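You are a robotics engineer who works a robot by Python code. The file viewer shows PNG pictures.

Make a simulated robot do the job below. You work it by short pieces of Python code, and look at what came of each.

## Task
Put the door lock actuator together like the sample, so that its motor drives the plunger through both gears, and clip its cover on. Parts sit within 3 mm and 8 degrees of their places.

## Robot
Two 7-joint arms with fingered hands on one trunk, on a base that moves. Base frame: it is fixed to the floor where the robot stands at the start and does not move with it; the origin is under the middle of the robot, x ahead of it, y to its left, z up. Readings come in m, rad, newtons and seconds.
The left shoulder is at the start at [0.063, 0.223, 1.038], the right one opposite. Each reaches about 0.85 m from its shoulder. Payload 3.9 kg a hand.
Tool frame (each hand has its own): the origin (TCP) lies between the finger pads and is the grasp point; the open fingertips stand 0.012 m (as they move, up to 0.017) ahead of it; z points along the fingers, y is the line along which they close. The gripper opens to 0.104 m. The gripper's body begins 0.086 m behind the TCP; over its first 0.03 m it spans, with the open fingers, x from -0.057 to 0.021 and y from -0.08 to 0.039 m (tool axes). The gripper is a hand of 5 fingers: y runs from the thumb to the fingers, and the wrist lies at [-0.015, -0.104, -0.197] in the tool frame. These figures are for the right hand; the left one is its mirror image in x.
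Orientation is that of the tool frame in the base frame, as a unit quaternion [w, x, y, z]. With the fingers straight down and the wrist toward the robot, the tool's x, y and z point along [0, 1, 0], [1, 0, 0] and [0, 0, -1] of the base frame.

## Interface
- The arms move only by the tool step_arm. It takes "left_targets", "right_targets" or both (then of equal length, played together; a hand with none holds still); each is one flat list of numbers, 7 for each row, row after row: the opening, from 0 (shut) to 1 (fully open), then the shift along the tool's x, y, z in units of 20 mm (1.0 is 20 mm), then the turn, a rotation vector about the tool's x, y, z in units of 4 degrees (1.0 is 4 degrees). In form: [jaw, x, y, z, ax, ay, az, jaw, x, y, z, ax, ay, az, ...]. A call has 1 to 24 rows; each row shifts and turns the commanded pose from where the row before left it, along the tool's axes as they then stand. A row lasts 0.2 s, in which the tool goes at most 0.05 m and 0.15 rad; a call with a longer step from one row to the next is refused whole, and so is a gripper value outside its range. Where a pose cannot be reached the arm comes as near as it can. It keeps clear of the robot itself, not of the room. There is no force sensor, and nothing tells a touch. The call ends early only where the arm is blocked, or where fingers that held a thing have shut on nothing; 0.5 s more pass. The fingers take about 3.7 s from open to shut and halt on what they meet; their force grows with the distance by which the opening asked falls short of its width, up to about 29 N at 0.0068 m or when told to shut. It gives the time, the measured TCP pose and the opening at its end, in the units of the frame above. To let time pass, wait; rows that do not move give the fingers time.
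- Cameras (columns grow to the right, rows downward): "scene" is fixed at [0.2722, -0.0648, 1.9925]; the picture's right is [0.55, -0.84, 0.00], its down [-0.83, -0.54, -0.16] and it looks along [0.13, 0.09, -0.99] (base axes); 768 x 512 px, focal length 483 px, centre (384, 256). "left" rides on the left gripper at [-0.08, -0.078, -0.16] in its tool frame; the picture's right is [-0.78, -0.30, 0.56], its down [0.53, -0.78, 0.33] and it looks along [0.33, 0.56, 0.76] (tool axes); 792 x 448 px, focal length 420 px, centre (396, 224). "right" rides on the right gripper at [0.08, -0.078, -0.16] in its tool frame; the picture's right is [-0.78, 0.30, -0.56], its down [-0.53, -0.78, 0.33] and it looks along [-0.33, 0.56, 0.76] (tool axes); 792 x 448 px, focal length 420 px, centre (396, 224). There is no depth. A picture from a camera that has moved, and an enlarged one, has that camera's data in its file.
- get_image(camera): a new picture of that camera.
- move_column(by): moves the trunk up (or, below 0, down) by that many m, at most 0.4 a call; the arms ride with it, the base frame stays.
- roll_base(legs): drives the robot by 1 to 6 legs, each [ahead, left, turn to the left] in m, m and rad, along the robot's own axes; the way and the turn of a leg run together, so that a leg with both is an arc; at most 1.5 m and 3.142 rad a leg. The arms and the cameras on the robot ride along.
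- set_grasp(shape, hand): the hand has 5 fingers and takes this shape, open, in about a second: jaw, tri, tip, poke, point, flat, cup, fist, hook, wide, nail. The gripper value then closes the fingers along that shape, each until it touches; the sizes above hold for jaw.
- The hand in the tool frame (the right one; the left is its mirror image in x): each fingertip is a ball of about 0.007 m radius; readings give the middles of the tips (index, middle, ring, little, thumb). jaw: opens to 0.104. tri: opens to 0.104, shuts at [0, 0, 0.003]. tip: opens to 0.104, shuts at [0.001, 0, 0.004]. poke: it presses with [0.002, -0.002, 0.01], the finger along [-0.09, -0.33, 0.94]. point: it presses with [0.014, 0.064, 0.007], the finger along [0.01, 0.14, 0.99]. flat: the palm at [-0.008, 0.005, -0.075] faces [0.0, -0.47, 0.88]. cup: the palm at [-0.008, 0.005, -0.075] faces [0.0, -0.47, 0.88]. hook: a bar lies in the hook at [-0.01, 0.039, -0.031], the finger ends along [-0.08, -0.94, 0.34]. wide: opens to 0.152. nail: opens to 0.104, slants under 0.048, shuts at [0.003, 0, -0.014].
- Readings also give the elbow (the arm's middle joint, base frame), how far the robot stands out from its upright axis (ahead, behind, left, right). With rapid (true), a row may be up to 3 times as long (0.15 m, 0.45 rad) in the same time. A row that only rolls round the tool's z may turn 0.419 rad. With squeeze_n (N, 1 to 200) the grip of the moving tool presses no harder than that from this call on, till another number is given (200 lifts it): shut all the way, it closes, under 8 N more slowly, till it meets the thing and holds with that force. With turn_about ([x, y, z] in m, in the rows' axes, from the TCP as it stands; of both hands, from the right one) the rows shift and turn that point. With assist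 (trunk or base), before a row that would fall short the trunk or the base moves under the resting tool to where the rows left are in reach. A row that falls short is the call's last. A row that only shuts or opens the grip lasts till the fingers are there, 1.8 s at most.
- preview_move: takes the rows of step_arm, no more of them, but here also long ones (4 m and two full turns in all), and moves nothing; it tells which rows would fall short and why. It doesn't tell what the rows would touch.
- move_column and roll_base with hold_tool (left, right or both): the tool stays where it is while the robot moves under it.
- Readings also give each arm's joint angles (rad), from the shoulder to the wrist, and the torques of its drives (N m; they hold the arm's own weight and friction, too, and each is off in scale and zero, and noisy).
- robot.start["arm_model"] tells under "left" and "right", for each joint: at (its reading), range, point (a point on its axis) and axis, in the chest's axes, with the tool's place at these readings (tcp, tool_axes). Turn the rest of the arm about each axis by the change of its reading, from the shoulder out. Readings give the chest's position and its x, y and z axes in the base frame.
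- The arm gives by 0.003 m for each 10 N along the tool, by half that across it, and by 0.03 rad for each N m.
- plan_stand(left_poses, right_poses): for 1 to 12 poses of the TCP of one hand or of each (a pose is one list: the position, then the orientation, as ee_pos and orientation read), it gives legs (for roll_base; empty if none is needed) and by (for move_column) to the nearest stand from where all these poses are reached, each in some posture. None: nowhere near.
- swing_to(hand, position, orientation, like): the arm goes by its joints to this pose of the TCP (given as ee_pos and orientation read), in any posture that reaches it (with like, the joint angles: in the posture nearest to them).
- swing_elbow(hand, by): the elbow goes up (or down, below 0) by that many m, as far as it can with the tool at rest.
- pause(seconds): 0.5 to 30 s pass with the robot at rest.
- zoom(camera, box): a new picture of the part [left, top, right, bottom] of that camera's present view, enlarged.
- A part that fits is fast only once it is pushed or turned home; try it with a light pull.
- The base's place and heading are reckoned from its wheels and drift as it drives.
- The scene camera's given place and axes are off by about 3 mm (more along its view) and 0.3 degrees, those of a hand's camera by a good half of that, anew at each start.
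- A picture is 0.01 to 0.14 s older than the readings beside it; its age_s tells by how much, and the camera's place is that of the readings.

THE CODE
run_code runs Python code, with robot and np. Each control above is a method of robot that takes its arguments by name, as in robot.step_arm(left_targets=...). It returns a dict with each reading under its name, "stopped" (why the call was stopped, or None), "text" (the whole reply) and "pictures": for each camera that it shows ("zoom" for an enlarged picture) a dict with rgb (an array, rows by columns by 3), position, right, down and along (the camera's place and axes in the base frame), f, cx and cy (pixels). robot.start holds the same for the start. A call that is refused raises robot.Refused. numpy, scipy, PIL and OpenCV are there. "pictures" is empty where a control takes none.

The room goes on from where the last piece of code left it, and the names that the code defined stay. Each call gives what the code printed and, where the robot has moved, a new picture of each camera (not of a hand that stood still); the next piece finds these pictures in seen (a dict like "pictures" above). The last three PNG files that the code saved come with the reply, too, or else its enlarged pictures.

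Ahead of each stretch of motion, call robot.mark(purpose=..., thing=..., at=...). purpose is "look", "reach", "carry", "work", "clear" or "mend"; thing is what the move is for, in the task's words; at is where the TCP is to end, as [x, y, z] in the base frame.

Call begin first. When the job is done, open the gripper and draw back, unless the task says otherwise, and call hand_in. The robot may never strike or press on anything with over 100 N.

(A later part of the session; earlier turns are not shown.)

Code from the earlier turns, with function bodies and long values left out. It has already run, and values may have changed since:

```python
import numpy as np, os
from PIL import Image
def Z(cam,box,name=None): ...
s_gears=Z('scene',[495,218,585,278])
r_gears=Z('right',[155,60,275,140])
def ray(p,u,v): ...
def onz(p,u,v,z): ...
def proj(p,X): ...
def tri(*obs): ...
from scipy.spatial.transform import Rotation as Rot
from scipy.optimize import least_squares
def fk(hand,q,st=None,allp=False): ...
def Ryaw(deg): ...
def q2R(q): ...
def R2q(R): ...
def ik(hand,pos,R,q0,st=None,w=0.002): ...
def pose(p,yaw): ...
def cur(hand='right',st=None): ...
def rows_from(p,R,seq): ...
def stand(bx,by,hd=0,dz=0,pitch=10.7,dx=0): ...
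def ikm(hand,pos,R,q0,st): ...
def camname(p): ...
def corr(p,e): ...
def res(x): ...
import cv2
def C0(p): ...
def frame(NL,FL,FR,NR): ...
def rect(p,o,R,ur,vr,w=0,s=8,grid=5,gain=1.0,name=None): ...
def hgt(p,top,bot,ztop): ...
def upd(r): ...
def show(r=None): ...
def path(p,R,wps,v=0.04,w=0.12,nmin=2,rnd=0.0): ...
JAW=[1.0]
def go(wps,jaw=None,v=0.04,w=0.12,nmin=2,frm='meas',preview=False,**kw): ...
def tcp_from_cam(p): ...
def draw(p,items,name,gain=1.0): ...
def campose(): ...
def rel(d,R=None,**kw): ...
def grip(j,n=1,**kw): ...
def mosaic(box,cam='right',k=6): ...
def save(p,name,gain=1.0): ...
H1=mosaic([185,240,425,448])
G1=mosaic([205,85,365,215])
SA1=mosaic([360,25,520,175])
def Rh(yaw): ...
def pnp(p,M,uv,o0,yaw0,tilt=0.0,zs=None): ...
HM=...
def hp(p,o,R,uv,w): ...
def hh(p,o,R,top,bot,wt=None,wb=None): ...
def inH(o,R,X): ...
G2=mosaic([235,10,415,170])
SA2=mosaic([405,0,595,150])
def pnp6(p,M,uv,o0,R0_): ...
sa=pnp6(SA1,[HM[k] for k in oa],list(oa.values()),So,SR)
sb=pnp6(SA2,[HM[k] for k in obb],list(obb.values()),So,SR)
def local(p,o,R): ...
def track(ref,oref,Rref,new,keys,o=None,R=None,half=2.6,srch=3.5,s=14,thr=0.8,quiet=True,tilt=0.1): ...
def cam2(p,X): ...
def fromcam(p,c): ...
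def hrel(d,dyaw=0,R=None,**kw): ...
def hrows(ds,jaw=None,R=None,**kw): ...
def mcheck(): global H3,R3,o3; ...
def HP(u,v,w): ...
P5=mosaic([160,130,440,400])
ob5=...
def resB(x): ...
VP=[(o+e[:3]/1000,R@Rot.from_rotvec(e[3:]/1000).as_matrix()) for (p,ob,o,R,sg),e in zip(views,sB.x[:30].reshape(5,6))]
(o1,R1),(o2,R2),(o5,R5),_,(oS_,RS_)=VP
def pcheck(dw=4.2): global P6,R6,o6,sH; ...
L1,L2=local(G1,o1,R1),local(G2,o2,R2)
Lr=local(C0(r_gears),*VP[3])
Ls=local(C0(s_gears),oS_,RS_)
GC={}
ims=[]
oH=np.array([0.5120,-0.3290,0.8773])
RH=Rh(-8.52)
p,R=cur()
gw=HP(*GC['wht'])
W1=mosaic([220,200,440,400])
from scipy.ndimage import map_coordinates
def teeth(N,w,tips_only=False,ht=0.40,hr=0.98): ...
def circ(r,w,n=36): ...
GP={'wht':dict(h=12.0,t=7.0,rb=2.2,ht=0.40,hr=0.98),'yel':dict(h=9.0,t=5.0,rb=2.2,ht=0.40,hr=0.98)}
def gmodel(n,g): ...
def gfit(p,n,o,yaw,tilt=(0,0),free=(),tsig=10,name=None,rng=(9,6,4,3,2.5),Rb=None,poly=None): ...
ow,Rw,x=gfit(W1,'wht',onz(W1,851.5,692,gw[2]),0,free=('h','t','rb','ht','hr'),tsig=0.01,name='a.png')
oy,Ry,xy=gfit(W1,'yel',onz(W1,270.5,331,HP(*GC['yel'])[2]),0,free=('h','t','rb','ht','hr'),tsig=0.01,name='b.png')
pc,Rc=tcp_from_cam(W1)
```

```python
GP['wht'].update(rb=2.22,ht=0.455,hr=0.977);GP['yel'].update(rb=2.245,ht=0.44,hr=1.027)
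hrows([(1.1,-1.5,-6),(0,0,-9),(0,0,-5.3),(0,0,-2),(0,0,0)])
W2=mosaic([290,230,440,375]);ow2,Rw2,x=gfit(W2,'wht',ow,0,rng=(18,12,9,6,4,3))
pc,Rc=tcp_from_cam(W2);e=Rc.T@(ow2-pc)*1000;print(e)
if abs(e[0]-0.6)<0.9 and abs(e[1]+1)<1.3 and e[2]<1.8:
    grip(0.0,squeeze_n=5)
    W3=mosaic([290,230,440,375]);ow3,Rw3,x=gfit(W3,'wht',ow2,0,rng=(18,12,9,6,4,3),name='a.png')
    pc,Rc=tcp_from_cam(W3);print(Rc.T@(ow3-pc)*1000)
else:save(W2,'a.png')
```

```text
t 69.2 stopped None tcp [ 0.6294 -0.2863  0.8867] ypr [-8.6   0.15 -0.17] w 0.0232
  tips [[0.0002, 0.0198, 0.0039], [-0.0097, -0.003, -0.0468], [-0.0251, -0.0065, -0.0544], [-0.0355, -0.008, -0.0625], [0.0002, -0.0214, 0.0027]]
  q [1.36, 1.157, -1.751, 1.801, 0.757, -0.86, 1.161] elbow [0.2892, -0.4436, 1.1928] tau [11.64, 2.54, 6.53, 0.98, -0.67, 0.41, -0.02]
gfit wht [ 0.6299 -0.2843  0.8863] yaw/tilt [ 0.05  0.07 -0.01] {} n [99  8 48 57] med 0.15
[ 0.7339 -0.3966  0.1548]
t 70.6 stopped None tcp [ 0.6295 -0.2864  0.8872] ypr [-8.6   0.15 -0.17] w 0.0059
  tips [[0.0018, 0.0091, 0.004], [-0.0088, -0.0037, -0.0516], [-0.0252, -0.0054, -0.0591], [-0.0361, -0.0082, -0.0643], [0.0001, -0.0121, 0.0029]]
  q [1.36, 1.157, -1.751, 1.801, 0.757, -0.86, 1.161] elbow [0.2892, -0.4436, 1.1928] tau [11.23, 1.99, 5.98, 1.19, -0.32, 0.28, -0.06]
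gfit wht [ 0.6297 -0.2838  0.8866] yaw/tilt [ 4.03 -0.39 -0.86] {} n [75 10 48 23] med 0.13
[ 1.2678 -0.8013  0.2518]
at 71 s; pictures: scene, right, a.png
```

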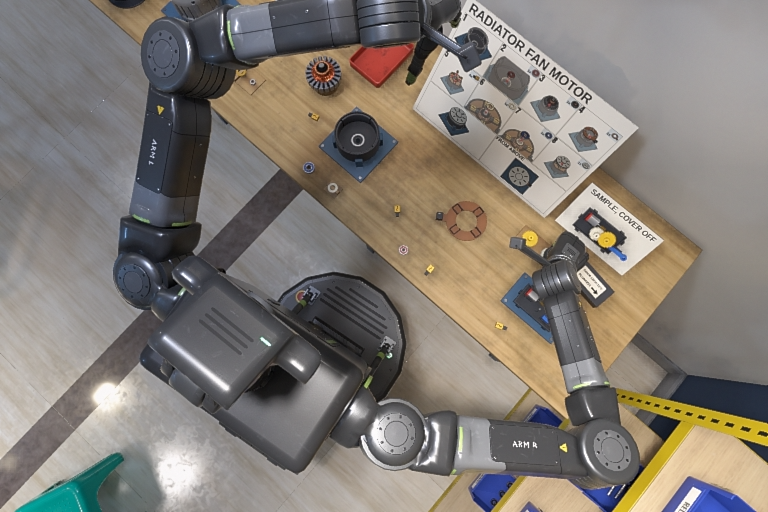

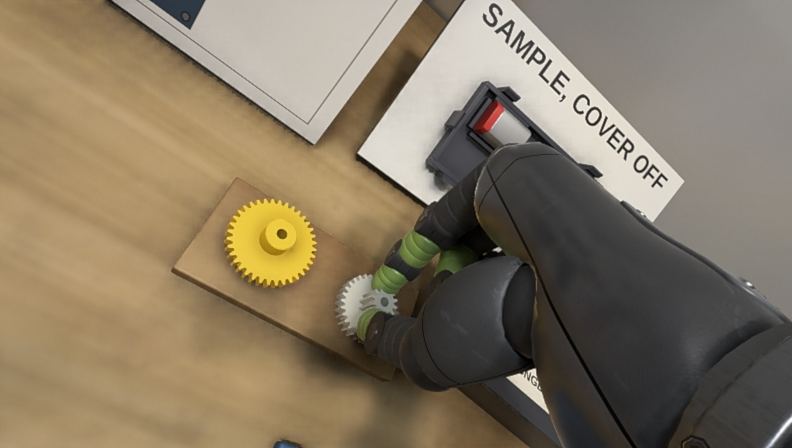

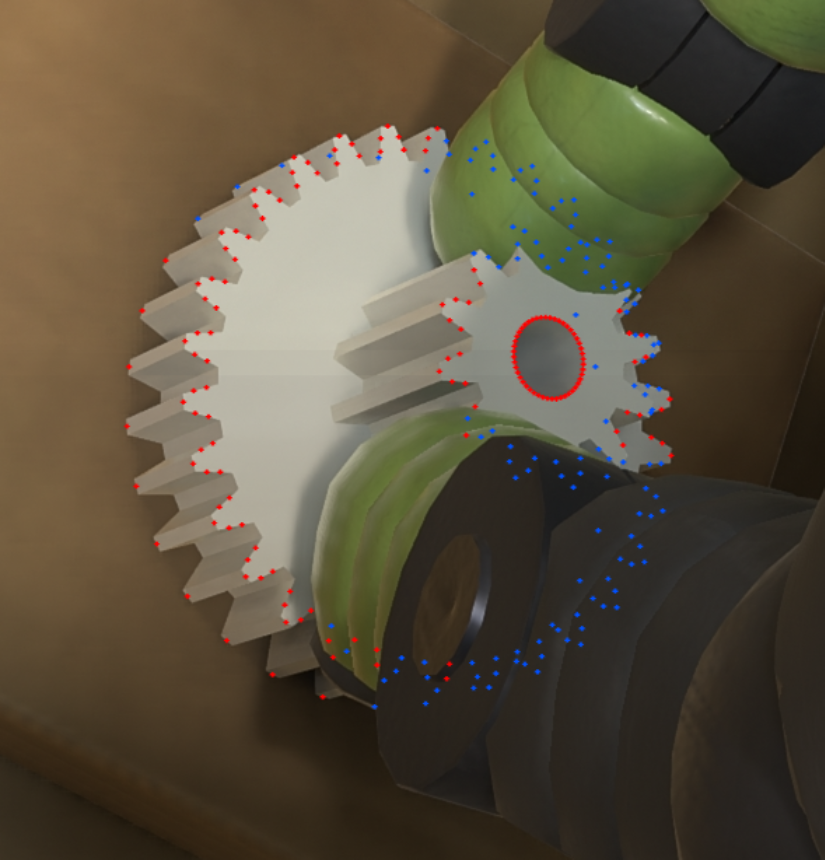

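```python
robot.mark(purpose='carry',thing='white gear',at=[float(x) for x in HP(1.1,-5.7,16.5)])
gc=cam2(W3,ow3);gR=Rc.T@Rw3;gx=x
p,R=cur()
go([(p+[0,0,0.022],Ryaw(-8.5)),(HP(-45,78,52),Ryaw(-8.5)),(HP(-1,-2,57),Ryaw(-8.5)),(HP(1.1,-5.7,47),Ryaw(-8.5))],v=0.022)
KW=['bFL','bNL','FL','NL','nr0','nrb','rr0','rr2','iFL','iNL','cl','cn','NR','iNR','cn2','stb','ngb']
REF=[H1,o1,R1]
def gcheck(n,pin,name='a.png',first=False):
    global WG,oG,RG,gc,gx,og,Rg,eG
    WG=mosaic([125,150,445,448])
    oG,RG=track(*REF,WG,KW,o=oH,R=RH,thr=0.75,quiet=not first)
    og,Rg,gx=gfit(WG,n,fromcam(WG,gc),gx[3],tilt=gx[4:6],Rb=RG,rng=(14,10,7,5,4,3),name=name);gc=cam2(WG,og)
    L=19 if n=='wht' else 24
    top=inH(oG,RG,og);bot=inH(oG,RG,og-Rg[:,2]*L/1000);pc,Rc=tcp_from_cam(WG);eG=bot-np.array(HM[pin])
    print('tcp',inH(oG,RG,pc).round(2),'in hand',(Rc.T@(og-pc)*1000).round(2));print('top-pin',(top-np.array(HM[pin])).round(2),'bottom-pin',eG.round(2))
gcheck('wht','p1',first=True);save(WG,'b.png',1.4)
```

```text
rows 9 err mm [-0.3  0.   1.2] deg [ 0.22 -0.26 -0.1 ]
t 72.9 stopped None tcp [ 0.5059 -0.3292  0.9255] ypr [-8.6  -0.22  0.26] w 0.0027
  tips [[0.0005, 0.0086, 0.0052], [-0.0089, -0.0036, -0.0576], [-0.0255, -0.0058, -0.0633], [-0.0368, -0.006, -0.0696], [0.0001, -0.0121, 0.0029]]
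  q [1.335, 1.592, -1.723, 2.19, 0.735, -0.848, 1.096] elbow [0.1558, -0.4829, 1.2235] tau [6.41, 3.24, 6.2, 0.79, -0.46, 0.43, -0.1]
track [ 0.5125 -0.3292  0.8773] [-8.39 -0.    0.04] 14 rms 2.88
['bFL', 'bNL', 'FL', 'NL', 'nrb', 'rr0', 'iFL', 'iNL', 'cl', 'cn', 'iNR', 'cn2', 'stb', 'ngb'] [  0.4   1.2   0.3   0.5  -3.7  -1.5  -3.1 -13.5  -0.1   0.9   3.6  -4.4  -0.1   0.3   0.1   0.1   0.2   1.1  -0.1  -0.2  -1.1   0.1  -0.4  -0.3   1.2  -0.2
   1.4   0.4  -0.    0.4]
gfit wht [ 0.5061 -0.3276  0.9243] yaw/tilt [ 3.05 -0.97 -1.05] {} n [54  0 48 17] med 0.11
tcp [ 0.61 -5.68 47.71] in hand [ 1.3  -0.93  0.72]
top-pin [-0.54 -0.07 28.01] bottom-pin [-0.19 -0.39  9.02]
at 73 s; pictures: scene, right, a.png, b.png
```

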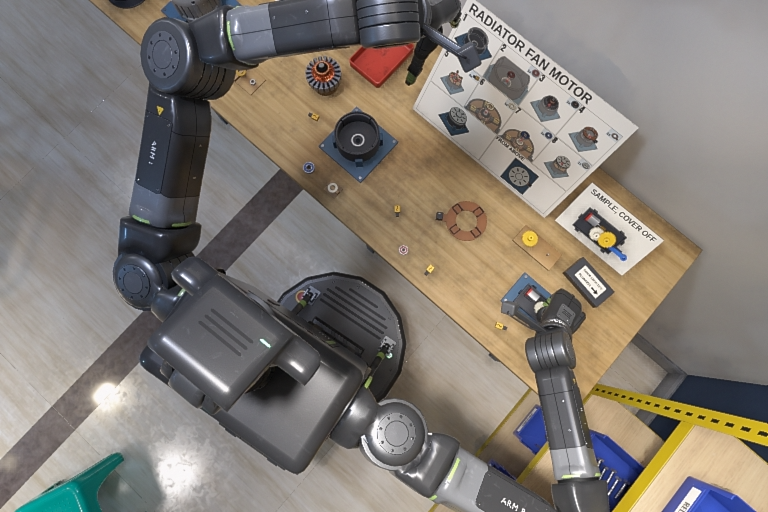

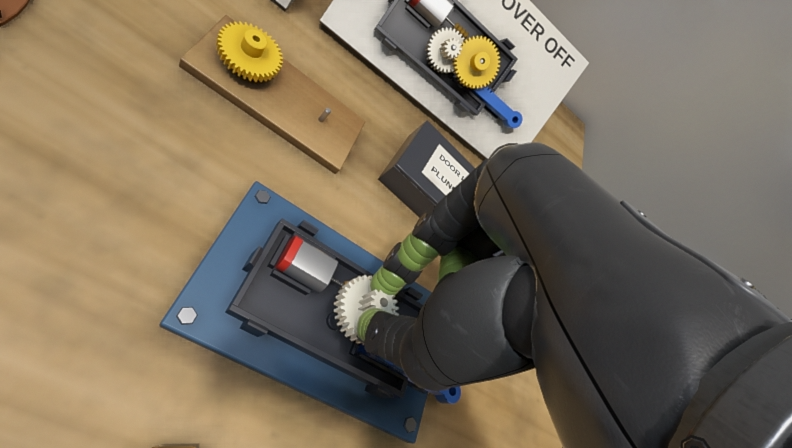

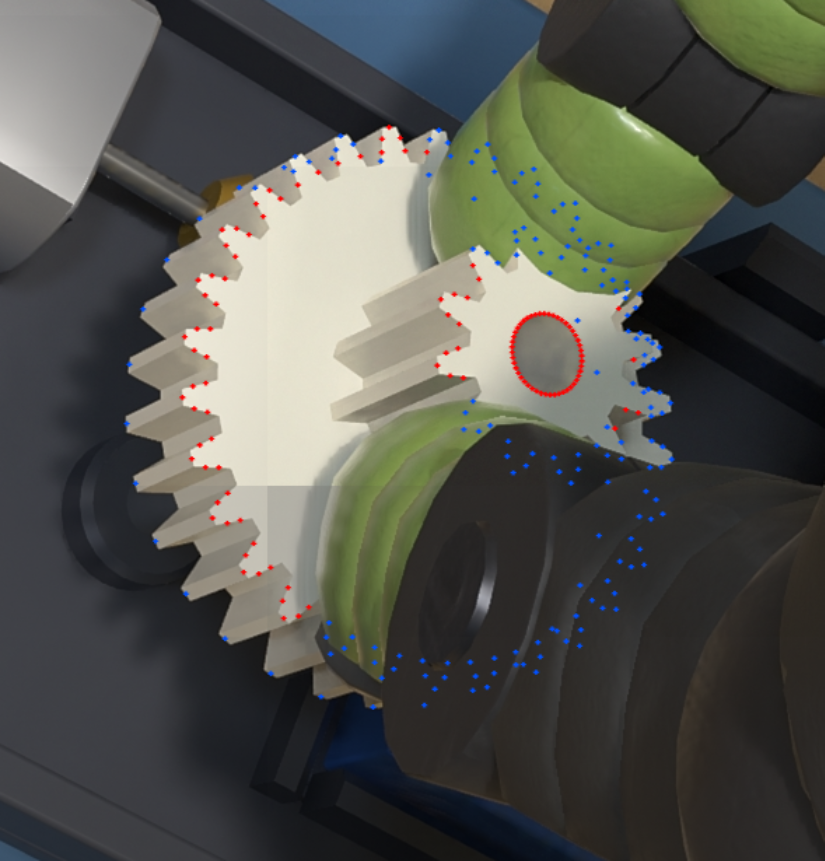

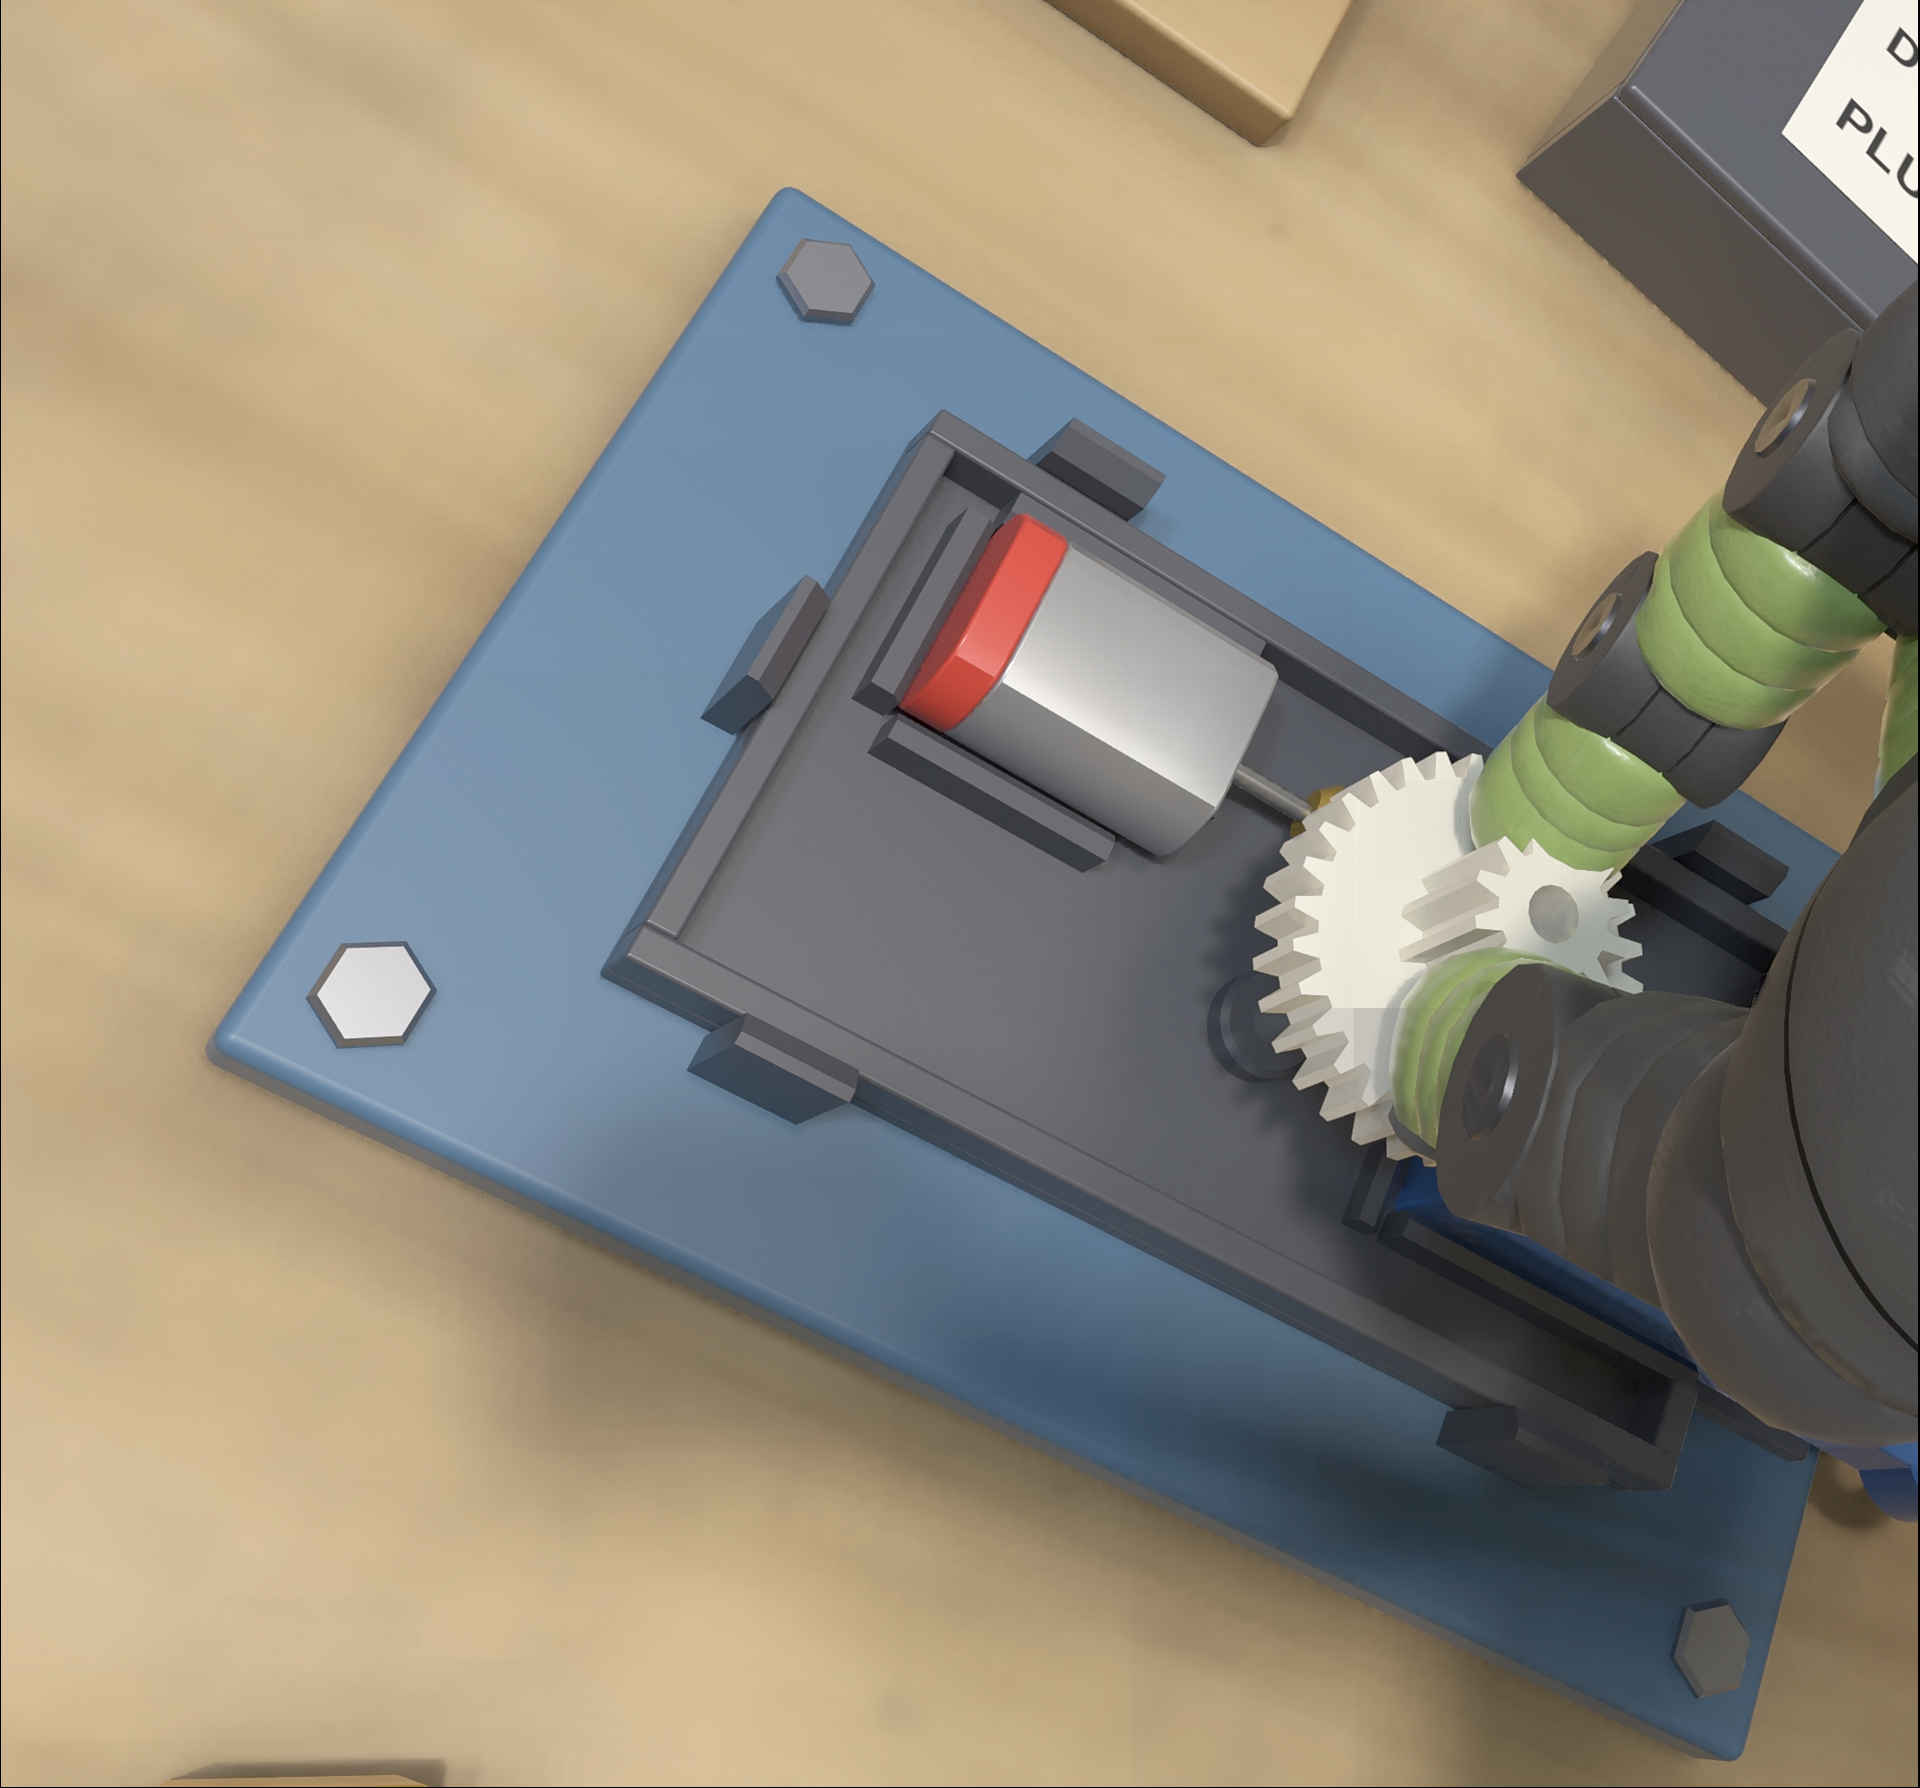

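```python
import inspect
_gfit=gfit
def gfit(p,n,*a,**k):
    # keep the dark housing floor from being taken for the thumb
    q=dict(p);im=p['rgb'].copy();x0,y0=p['box'][:2];Y,X=np.mgrid[:im.shape[0],:im.shape[1]]
    keep=((X/6+x0>358)&(Y/6+y0>308))|((X/6+x0>381)&(Y/6+y0<287))|(X/6+x0>412)
    im2=np.clip(im.astype(np.float32)*0.72+np.array([70,60,20])*1.0,0,255).astype(np.uint8)
    r_,g_,b_=[im[...,i].astype(float) for i in range(3)];green=(g_>r_*1.04)&(g_>b_*1.35)
    dark=(im.max(2)<95)&(b_>0.72*r_)&keep
    m=cv2.morphologyEx((green|dark).astype(np.uint8),cv2.MORPH_OPEN,np.ones((7,7),np.uint8))>0
    im2[m]=im[m];q['rgb']=im2
    return _gfit(q,n,*a,**k)
oG,RG=track(H1,o1,R1,WG,['bFL','bNL','nrb','iFL','iNL','cl','cn','iNR','cn2','stb','ngb'],o=oG,R=RG,thr=0.75,quiet=False)
HM['bNR']=tuple(hp(WG,oG,RG,(1714,1647),-7.09));print(HM['bNR'],hp(P5,o5,R5,ob5['bNR'],-7.09))
REF=[WG,oG,RG];KW=['bFL','bNL','bNR','FL','nrb','rr2','iFL','iNL','cl','cn','iNR','cn2','stb','ngb']
gcheck('wht','p1')
def hrows2(ds,jaw=None,**kw):
    """rows of (du,dv,dw, ru,rv,rw) in housing axes, mm and degrees"""
    p,Rn=cur();seq=[];q=p.copy();Q=Rn.copy();j=JAW[0] if jaw is None else jaw
    js=list(j) if hasattr(j,'__len__') else [j]*len(ds)
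    for d,jj in zip(ds,js):
        q=q+RH@np.array(d[:3],float)/1000
        if len(d)>3:Q=Rot.from_rotvec(RH@np.radians(d[3:6])).as_matrix()@Q
        seq.append((jj,q,Q))
    r=upd(robot.step_arm(right_targets=rows_from(p,Rn,seq),**kw));JAW[0]=js[-1]
    if r['stopped']:print(r['text'])
    show();return r
et=inH(oG,RG,og)-np.array(HM['p1'])
assert np.abs(et[:2]).max()<1.5 and np.abs(gx[4:6]).max()<2.5
hrows2([(-et[0],-et[1],-1.8,-gx[4],-gx[5],4.5-gx[3]),(0,0,-3),(0,0,-2.4),(0,0,0),(0,0,0)])
gcheck('wht','p1')
```

```text
track [ 0.5125 -0.3292  0.8775] [-8.4   0.    0.04] 11 rms 0.53
['bFL', 'bNL', 'nrb', 'iFL', 'iNL', 'cl', 'cn', 'iNR', 'cn2', 'stb', 'ngb'] [ 0.3  0.4 -0.2  0.1 -0.2  0.3 -0.1 -0.3 -0.2 -0.3 -0.1  0.6 -0.3 -0.6 -0.8  0.1 -0.2 -0.2  1.3 -0.3  1.6  0.2  0.   0.4]
(np.float64(66.83250583907558), np.float64(-37.08446356958193), np.float64(-7.090000000000013)) [ 66.6291 -36.8618  -7.09  ]
track [ 0.5125 -0.3292  0.8775] [-8.4   0.01  0.02] 14 rms 0.06
gfit wht [ 0.5061 -0.3276  0.9245] yaw/tilt [ 3.   -1.04 -1.04] {} n [67  8 47 20] med 0.13
tcp [ 0.68 -5.66 47.58] in hand [ 1.36 -0.99  0.58]
top-pin [-0.53 -0.11 28.03] bottom-pin [-0.18 -0.45  9.03]
t 74.1 stopped None tcp [ 0.505  -0.329   0.9189] ypr [-7.23 -1.15  1.13] w 0.0023
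  tips [[0.0005, 0.0086, 0.0052], [-0.0089, -0.0036, -0.0576], [-0.0254, -0.0051, -0.0638], [-0.0368, -0.006, -0.0696], [0.0001, -0.0121, 0.0029]]
  q [1.316, 1.6, -1.737, 2.18, 0.707, -0.785, 1.1] elbow [0.1535, -0.4824, 1.2254] tau [6.11, 2.72, 5.93, 1.18, -0.54, 0.37, -0.08]
track [ 0.5125 -0.3295  0.8775] [-8.51  0.02  0.01] 14 rms 0.36
gfit wht [ 0.5056 -0.3279  0.9183] yaw/tilt [ 3.64 -0.22 -0.23] {} n [62  9 48 21] med 0.13
tcp [ 0.96 -6.01 41.34] in hand [ 1.46 -1.    0.64]
top-pin [-0.34 -0.49 21.73] bottom-pin [-0.26 -0.56  2.73]
at 74 s; pictures: scene, right, a.png
```

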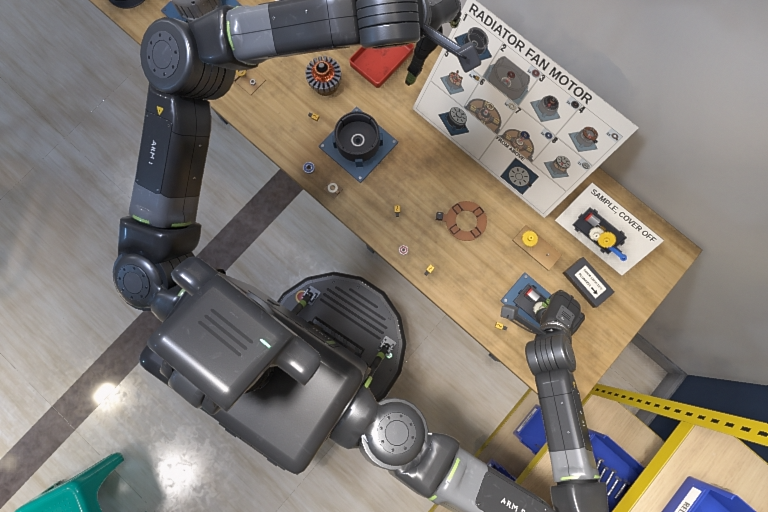

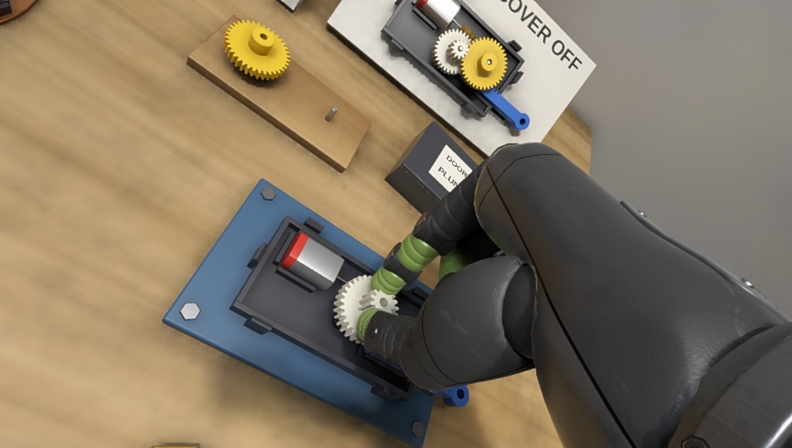

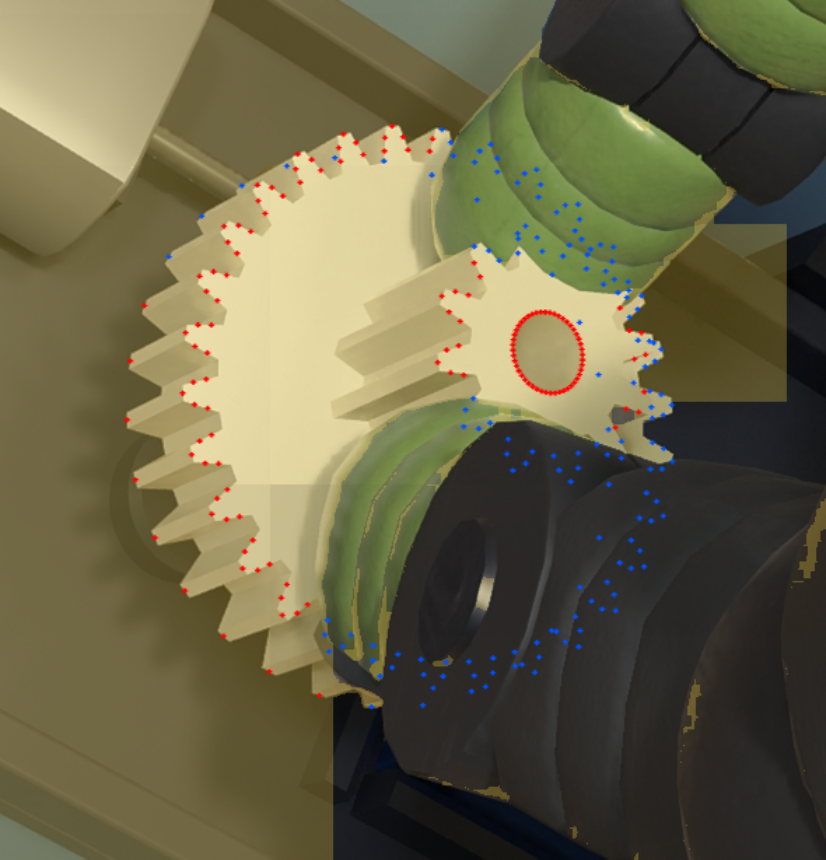

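```python
hrows2([(0.28,0.5,-1.2),(0,0,-0.7),(0,0,0)]);gcheck('wht','p1')
if np.linalg.norm(eG[:2])<0.55:
    hrows2([(-0.6*eG[0],-0.6*eG[1],-1.2),(0,0,-2),(0,0,-2.5),(0,0,0)]);gcheck('wht','p1')
os.remove('a.png')
save(Z('right',[290,250,440,360]),'b.png',1.3)
```

```text
t 74.8 stopped None tcp [ 0.5057 -0.3305  0.9164] ypr [-7.23 -1.15  1.13] w 0.0038
  tips [[0.0005, 0.0086, 0.0052], [-0.0089, -0.0036, -0.0576], [-0.0254, -0.0051, -0.0638], [-0.0368, -0.006, -0.0696], [0.0011, -0.012, 0.0025]]
  q [1.312, 1.597, -1.738, 2.171, 0.702, -0.778, 1.103] elbow [0.1538, -0.4791, 1.2219] tau [5.57, 3.59, 5.74, 0.93, -0.63, 0.5, -0.02]
track [ 0.5112 -0.3294  0.8769] [-8.45 -0.01 -0.04] 13 rms 0.39
gfit wht [ 0.505  -0.3283  0.9154] yaw/tilt [ 1.29 -0.95 -2.93] {} n [62  9 48 23] med 0.12
tcp [ 1.7  -4.98 38.74] in hand [ 1.96 -1.22  0.34]
top-pin [-0.08  0.3  19.44] bottom-pin [ 0.89 -0.01  0.46]
at 75 s; pictures: scene, b.png
```

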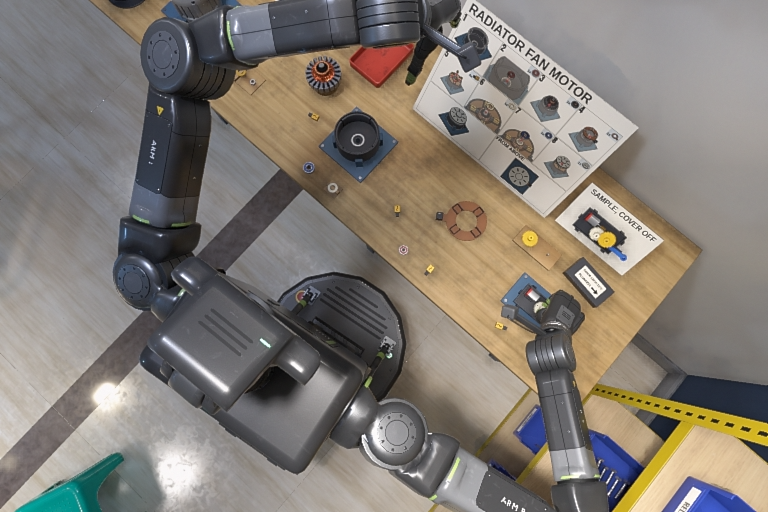

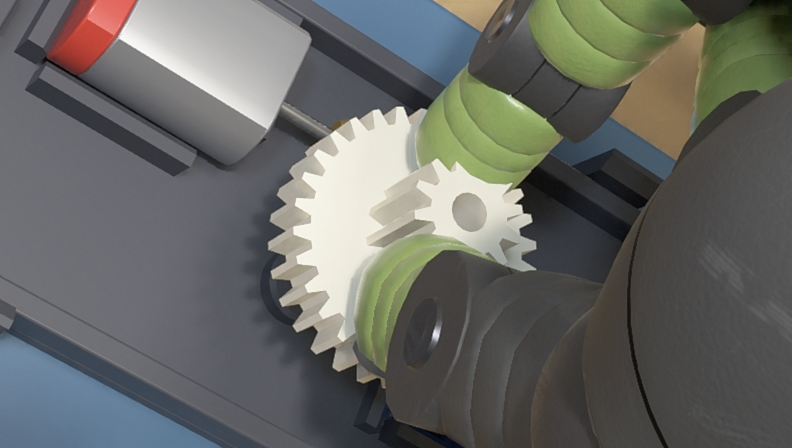

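```python
hrows2([(-0.65,0,-0.2),(0,0,0)]);gcheck('wht','p1')
if np.linalg.norm(eG[:2])<0.7:
    hrows2([(-0.5*eG[0],-0.5*eG[1],-1.5),(0.2,0,-2.5),(0,0,0)]);gcheck('wht','p1')
os.remove('a.png')
save(Z('right',[290,250,440,360]),'b.png',1.3)
```

```text
t 75.4 stopped None tcp [ 0.5072 -0.33    0.9148] ypr [-7.23 -1.15  1.13] w 0.0039
  tips [[0.0005, 0.0086, 0.0052], [-0.0089, -0.0036, -0.0576], [-0.0254, -0.0051, -0.0638], [-0.0368, -0.006, -0.0696], [0.0011, -0.012, 0.0025]]
  q [1.311, 1.593, -1.738, 2.173, 0.696, -0.782, 1.108] elbow [0.1526, -0.4814, 1.2235] tau [5.55, 2.58, 5.86, 1.34, -0.59, 0.33, -0.03]
track [ 0.5121 -0.3287  0.8765] [-8.44  0.    0.01] 13 rms 0.36
gfit wht [ 0.5063 -0.3266  0.9146] yaw/tilt [ 1.3  -0.99 -2.89] {} n [62  9 48 23] med 0.13
tcp [ 0.76 -4.81 38.46] in hand [ 1.96 -1.24  0.33]
top-pin [-1.03  0.45 19.16] bottom-pin [-0.07  0.13  0.19]
t 76.1 stopped None tcp [ 0.5062 -0.3289  0.9122] ypr [-7.23 -1.15  1.13] w 0.0039
  tips [[0.0005, 0.0086, 0.0052], [-0.0089, -0.0036, -0.0576], [-0.0254, -0.0051, -0.0638], [-0.0368, -0.006, -0.0696], [0.0011, -0.012, 0.0025]]
  q [1.304, 1.588, -1.745, 2.171, 0.679, -0.775, 1.122] elbow [0.1589, -0.4816, 1.2227] tau [5.49, 2.45, 5.49, 1.07, -0.58, 0.54, 0.01]
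track [ 0.5126 -0.3304  0.877 ] [-8.47 -0.03 -0.04] 12 rms 0.82
gfit wht [ 0.5064 -0.3277  0.9113] yaw/tilt [ 2.53 -0.76 -4.81] {} n [66  8 48 25] med 0.14
tcp [ 0.04 -5.34 34.58] in hand [ 1.77 -1.15  0.31]
top-pin [-1.55  0.02 15.32] bottom-pin [ 0.04 -0.24 -3.61]
at 76 s; pictures: scene, right, b.png
```

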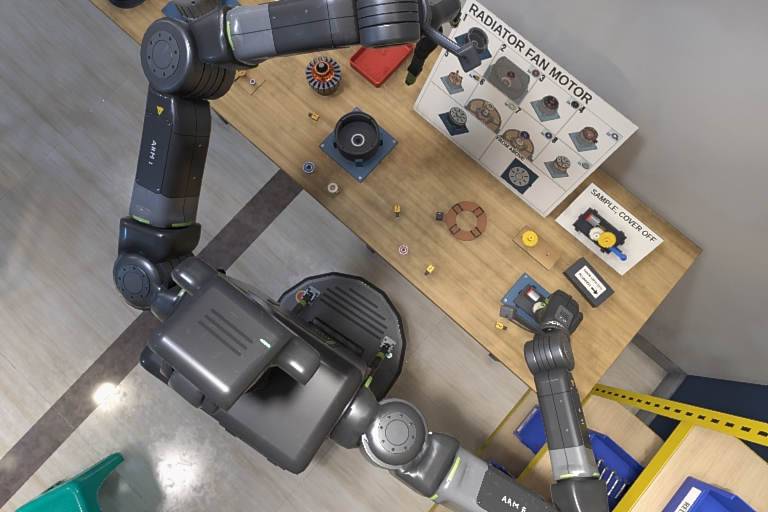

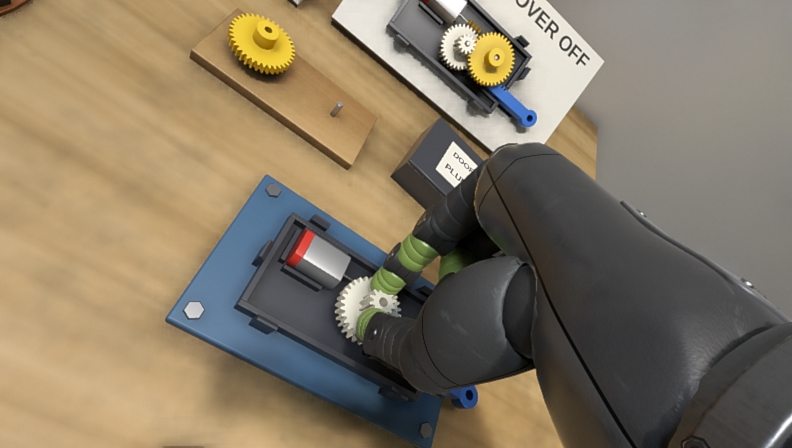

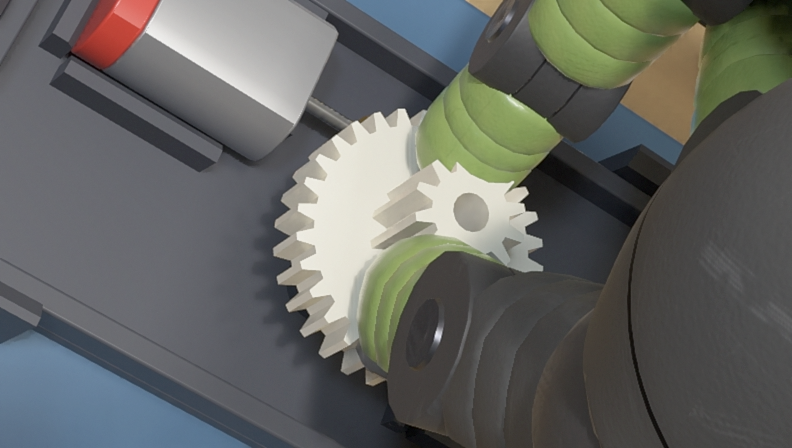

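```python
def topoff(pin):return inH(oG,RG,og)-np.array(HM[pin])
hrows2([(1.1,0,-1.2),(0.4,0,-2.5),(0,0,-3),(0,0,0)]);gcheck('wht','p1')
et=topoff('p1')
if np.abs(et[:2]).max()<0.9 and eG[2]<-9:
    hrows2([(-et[0],-et[1],-2.0,0,0,np.clip(4.5-gx[3],-2,2)),(0,0,-2),(0,0,0)]);gcheck('wht','p1')
os.remove('a.png')
save(Z('right',[290,250,440,360]),'b.png',1.3)
```

```text
t 77.0 stopped None tcp [ 0.5068 -0.3311  0.9048] ypr [-7.23 -1.15  1.13] w 0.0039
  tips [[0.0005, 0.0086, 0.0052], [-0.0089, -0.0036, -0.0576], [-0.0254, -0.0051, -0.0638], [-0.0368, -0.006, -0.0696], [0.0011, -0.012, 0.0025]]
  q [1.292, 1.583, -1.754, 2.159, 0.658, -0.759, 1.138] elbow [0.1605, -0.4807, 1.2227] tau [5.52, 3.03, 5.67, 0.91, -0.63, 0.39, -0.02]
track [ 0.5126 -0.3294  0.8772] [-8.48  0.02  0.01] 11 rms 0.66
gfit wht [ 0.506  -0.3284  0.9053] yaw/tilt [ 2.34 -0.63 -0.77] {} n [65  9 48 23] med 0.13
tcp [ 1.63 -5.36 28.43] in hand [ 1.73 -1.19  0.37]
top-pin [ 0.08 -0.04  9.09] bottom-pin [ 0.34 -0.25 -9.91]
t 78.0 stopped None tcp [ 0.5065 -0.3299  0.9013] ypr [-5.36 -1.    1.26] w 0.0038
  tips [[0.0005, 0.0086, 0.0052], [-0.0089, -0.0036, -0.0576], [-0.0254, -0.0051, -0.0638], [-0.0368, -0.006, -0.0696], [-0.0005, -0.0122, 0.004]]
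  q [1.281, 1.583, -1.758, 2.145, 0.667, -0.723, 1.1] elbow [0.1591, -0.4781, 1.2214] tau [5.54, 3.05, 5.57, 0.82, -0.39, 0.43, -0.12]
track [ 0.513  -0.3302  0.8777] [-8.45  0.01 -0.01] 10 rms 0.97
gfit wht [ 0.5063 -0.3288  0.9014] yaw/tilt [ 5.51 -0.38 -1.17] {} n [64  8 48 25] med 0.13
tcp [ 1.12 -5.53 24.15] in hand [ 1.52 -1.16  0.39]
top-pin [-0.19 -0.23  4.79] bottom-pin [  0.2   -0.36 -14.21]
at 78 s; pictures: scene, right, b.png
```

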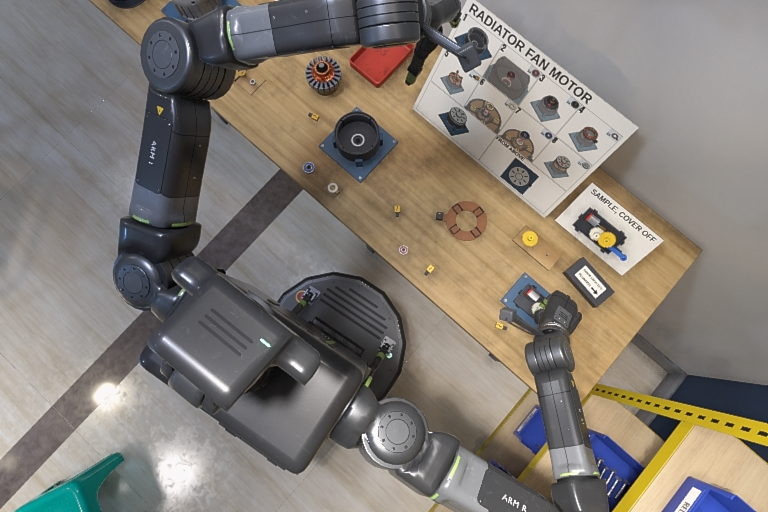

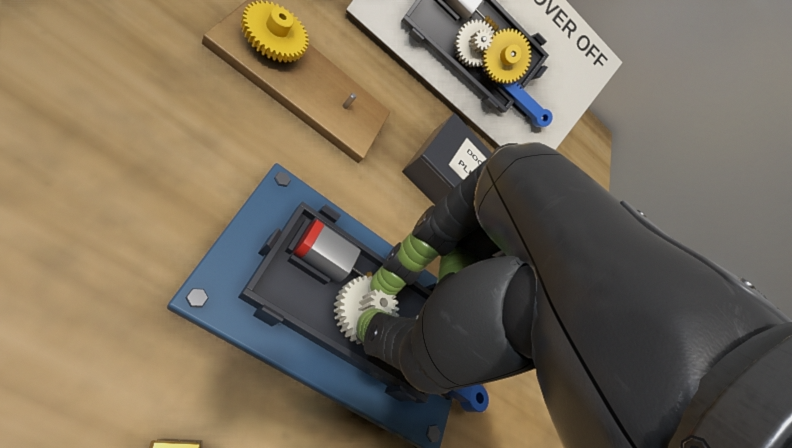

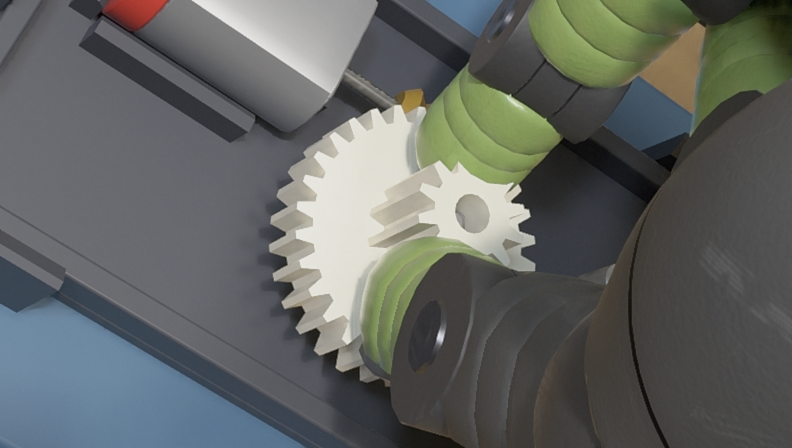

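```python
hrows2([(0.15,0.1,-2.0,0,0,-0.4),(0.1,0,-2.5),(0,0,-2.0),(0,0,-1.2),(0,0,0)]);gcheck('wht','p1')
os.remove('a.png')
save(Z('right',[290,250,440,360]),'b.png',1.3)
```

```text
t 79.1 stopped None tcp [ 0.5052 -0.3303  0.8946] ypr [-5.28 -1.07  1.35] w 0.0038
  tips [[0.0005, 0.0086, 0.0052], [-0.0089, -0.0036, -0.0576], [-0.0254, -0.0051, -0.0638], [-0.0368, -0.006, -0.0696], [-0.0005, -0.0122, 0.004]]
  q [1.269, 1.574, -1.766, 2.133, 0.641, -0.707, 1.121] elbow [0.1629, -0.4815, 1.2195] tau [4.71, 3.39, 4.88, 0.7, -0.45, 0.17, -0.07]
track [ 0.5123 -0.3301  0.8767] [-8.44  0.02  0.02] 9 rms 1.23
gfit wht [ 0.5057 -0.3292  0.894 ] yaw/tilt [ 5.41 -0.2  -0.3 ] {} n [63  9 40 24] med 0.2
tcp [ 1.57 -5.19 17.71] in hand [ 1.56 -1.43  0.36]
top-pin [ 0.25 -0.16 -1.63] bottom-pin [  0.35  -0.23 -20.62]
at 79 s; pictures: scene, right, b.png
```

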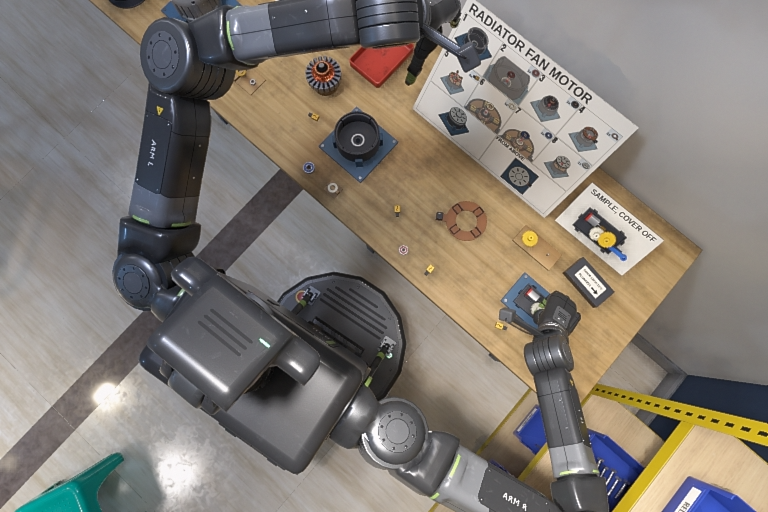

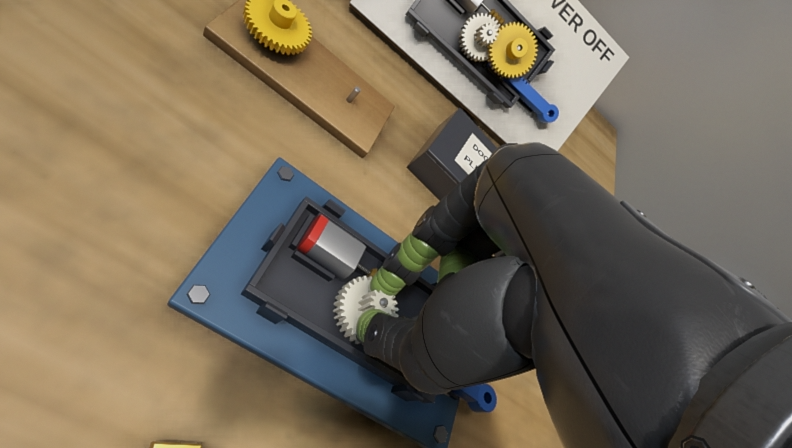

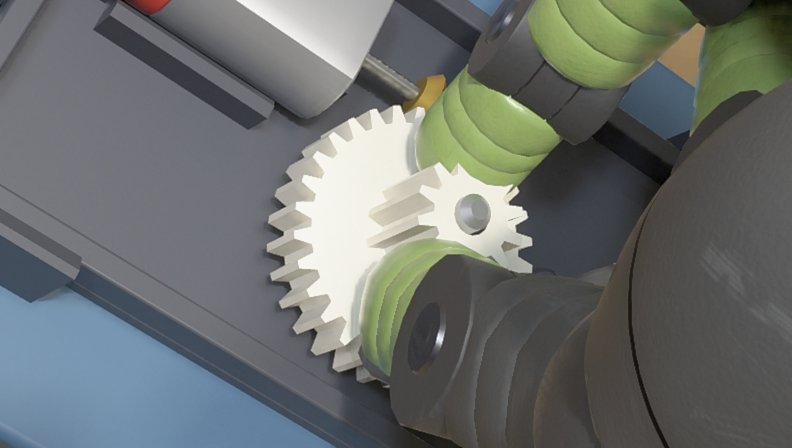

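```python
for P_,(so_,sR_),wb,wp,yb,yp in((SA1,sa,(471.5,503),(476,502),(631,570.5),(627,571)),(SA2,sb,(607,315.5),(614.5,313.5),(793,403.5),(786,405.5))):
    for n,b_,p_,w0 in(('wht',wb,wp,17),('yel',yb,yp,20.3)):
        o_,R_,x_=_gfit(P_,n,so_+sR_@hp(P_,so_,sR_,b_,w0)/1000,0,Rb=sR_,rng=(12,9,6,4,3,2.5))
        s_=least_squares(lambda h:proj(P_,o_+R_[:,2]*h[0]/1000)-np.array(p_),[0.])
        print('   ',inH(so_,sR_,o_).round(2),'pin above top',s_.x.round(2),s_.fun.round(1))
ims=[rect(P5,o5,R5,(-8,8),(-15,1),w,s=20,grid=1,gain=1.7) for w in(-5.7,-3.5,-2.5,-1.7)]
ims2=[rect(P6,o6,R6,(15,31),(-9,7),w,s=20,grid=1,gain=1.7) for w in(-5.7,-4.7,-4.2,-3.7)]
Image.fromarray(np.vstack([np.hstack(ims),np.hstack(ims2)])).save('a.png')
save(cv2.resize(WG['rgb'][800:1030,1440:1690],None,fx=3,fy=3),'b.png')
```

```text
gfit wht [ 0.7161 -0.346   0.917 ] yaw/tilt [-0.04  0.87  0.02] {} n [68  0 48 56] med 0.16
    [-0.1  -7.07 18.43] pin above top [1.7] [0.  0.9]
gfit yel [ 0.7154 -0.3695  0.9233] yaw/tilt [-0.04  1.01 -0.03] {} n [121  10  48  16] med 0.15
    [23.29 -1.04 21.52] pin above top [-1.64] [-0.   0.4]
gfit wht [ 0.7155 -0.3469  0.9144] yaw/tilt [0.27 0.45 0.94] {} n [94  4 45 53] med 0.18
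    [-0.01 -7.33 18.97] pin above top [2.01] [-0.1 -0.2]
gfit yel [ 0.7144 -0.3703  0.921 ] yaw/tilt [0.29 0.58 0.89] {} n [124  10  48  15] med 0.12
    [23.27 -1.23 22.12] pin above top [-1.44] [0.  0.3]
at 79 s; pictures: a.png, b.png
```

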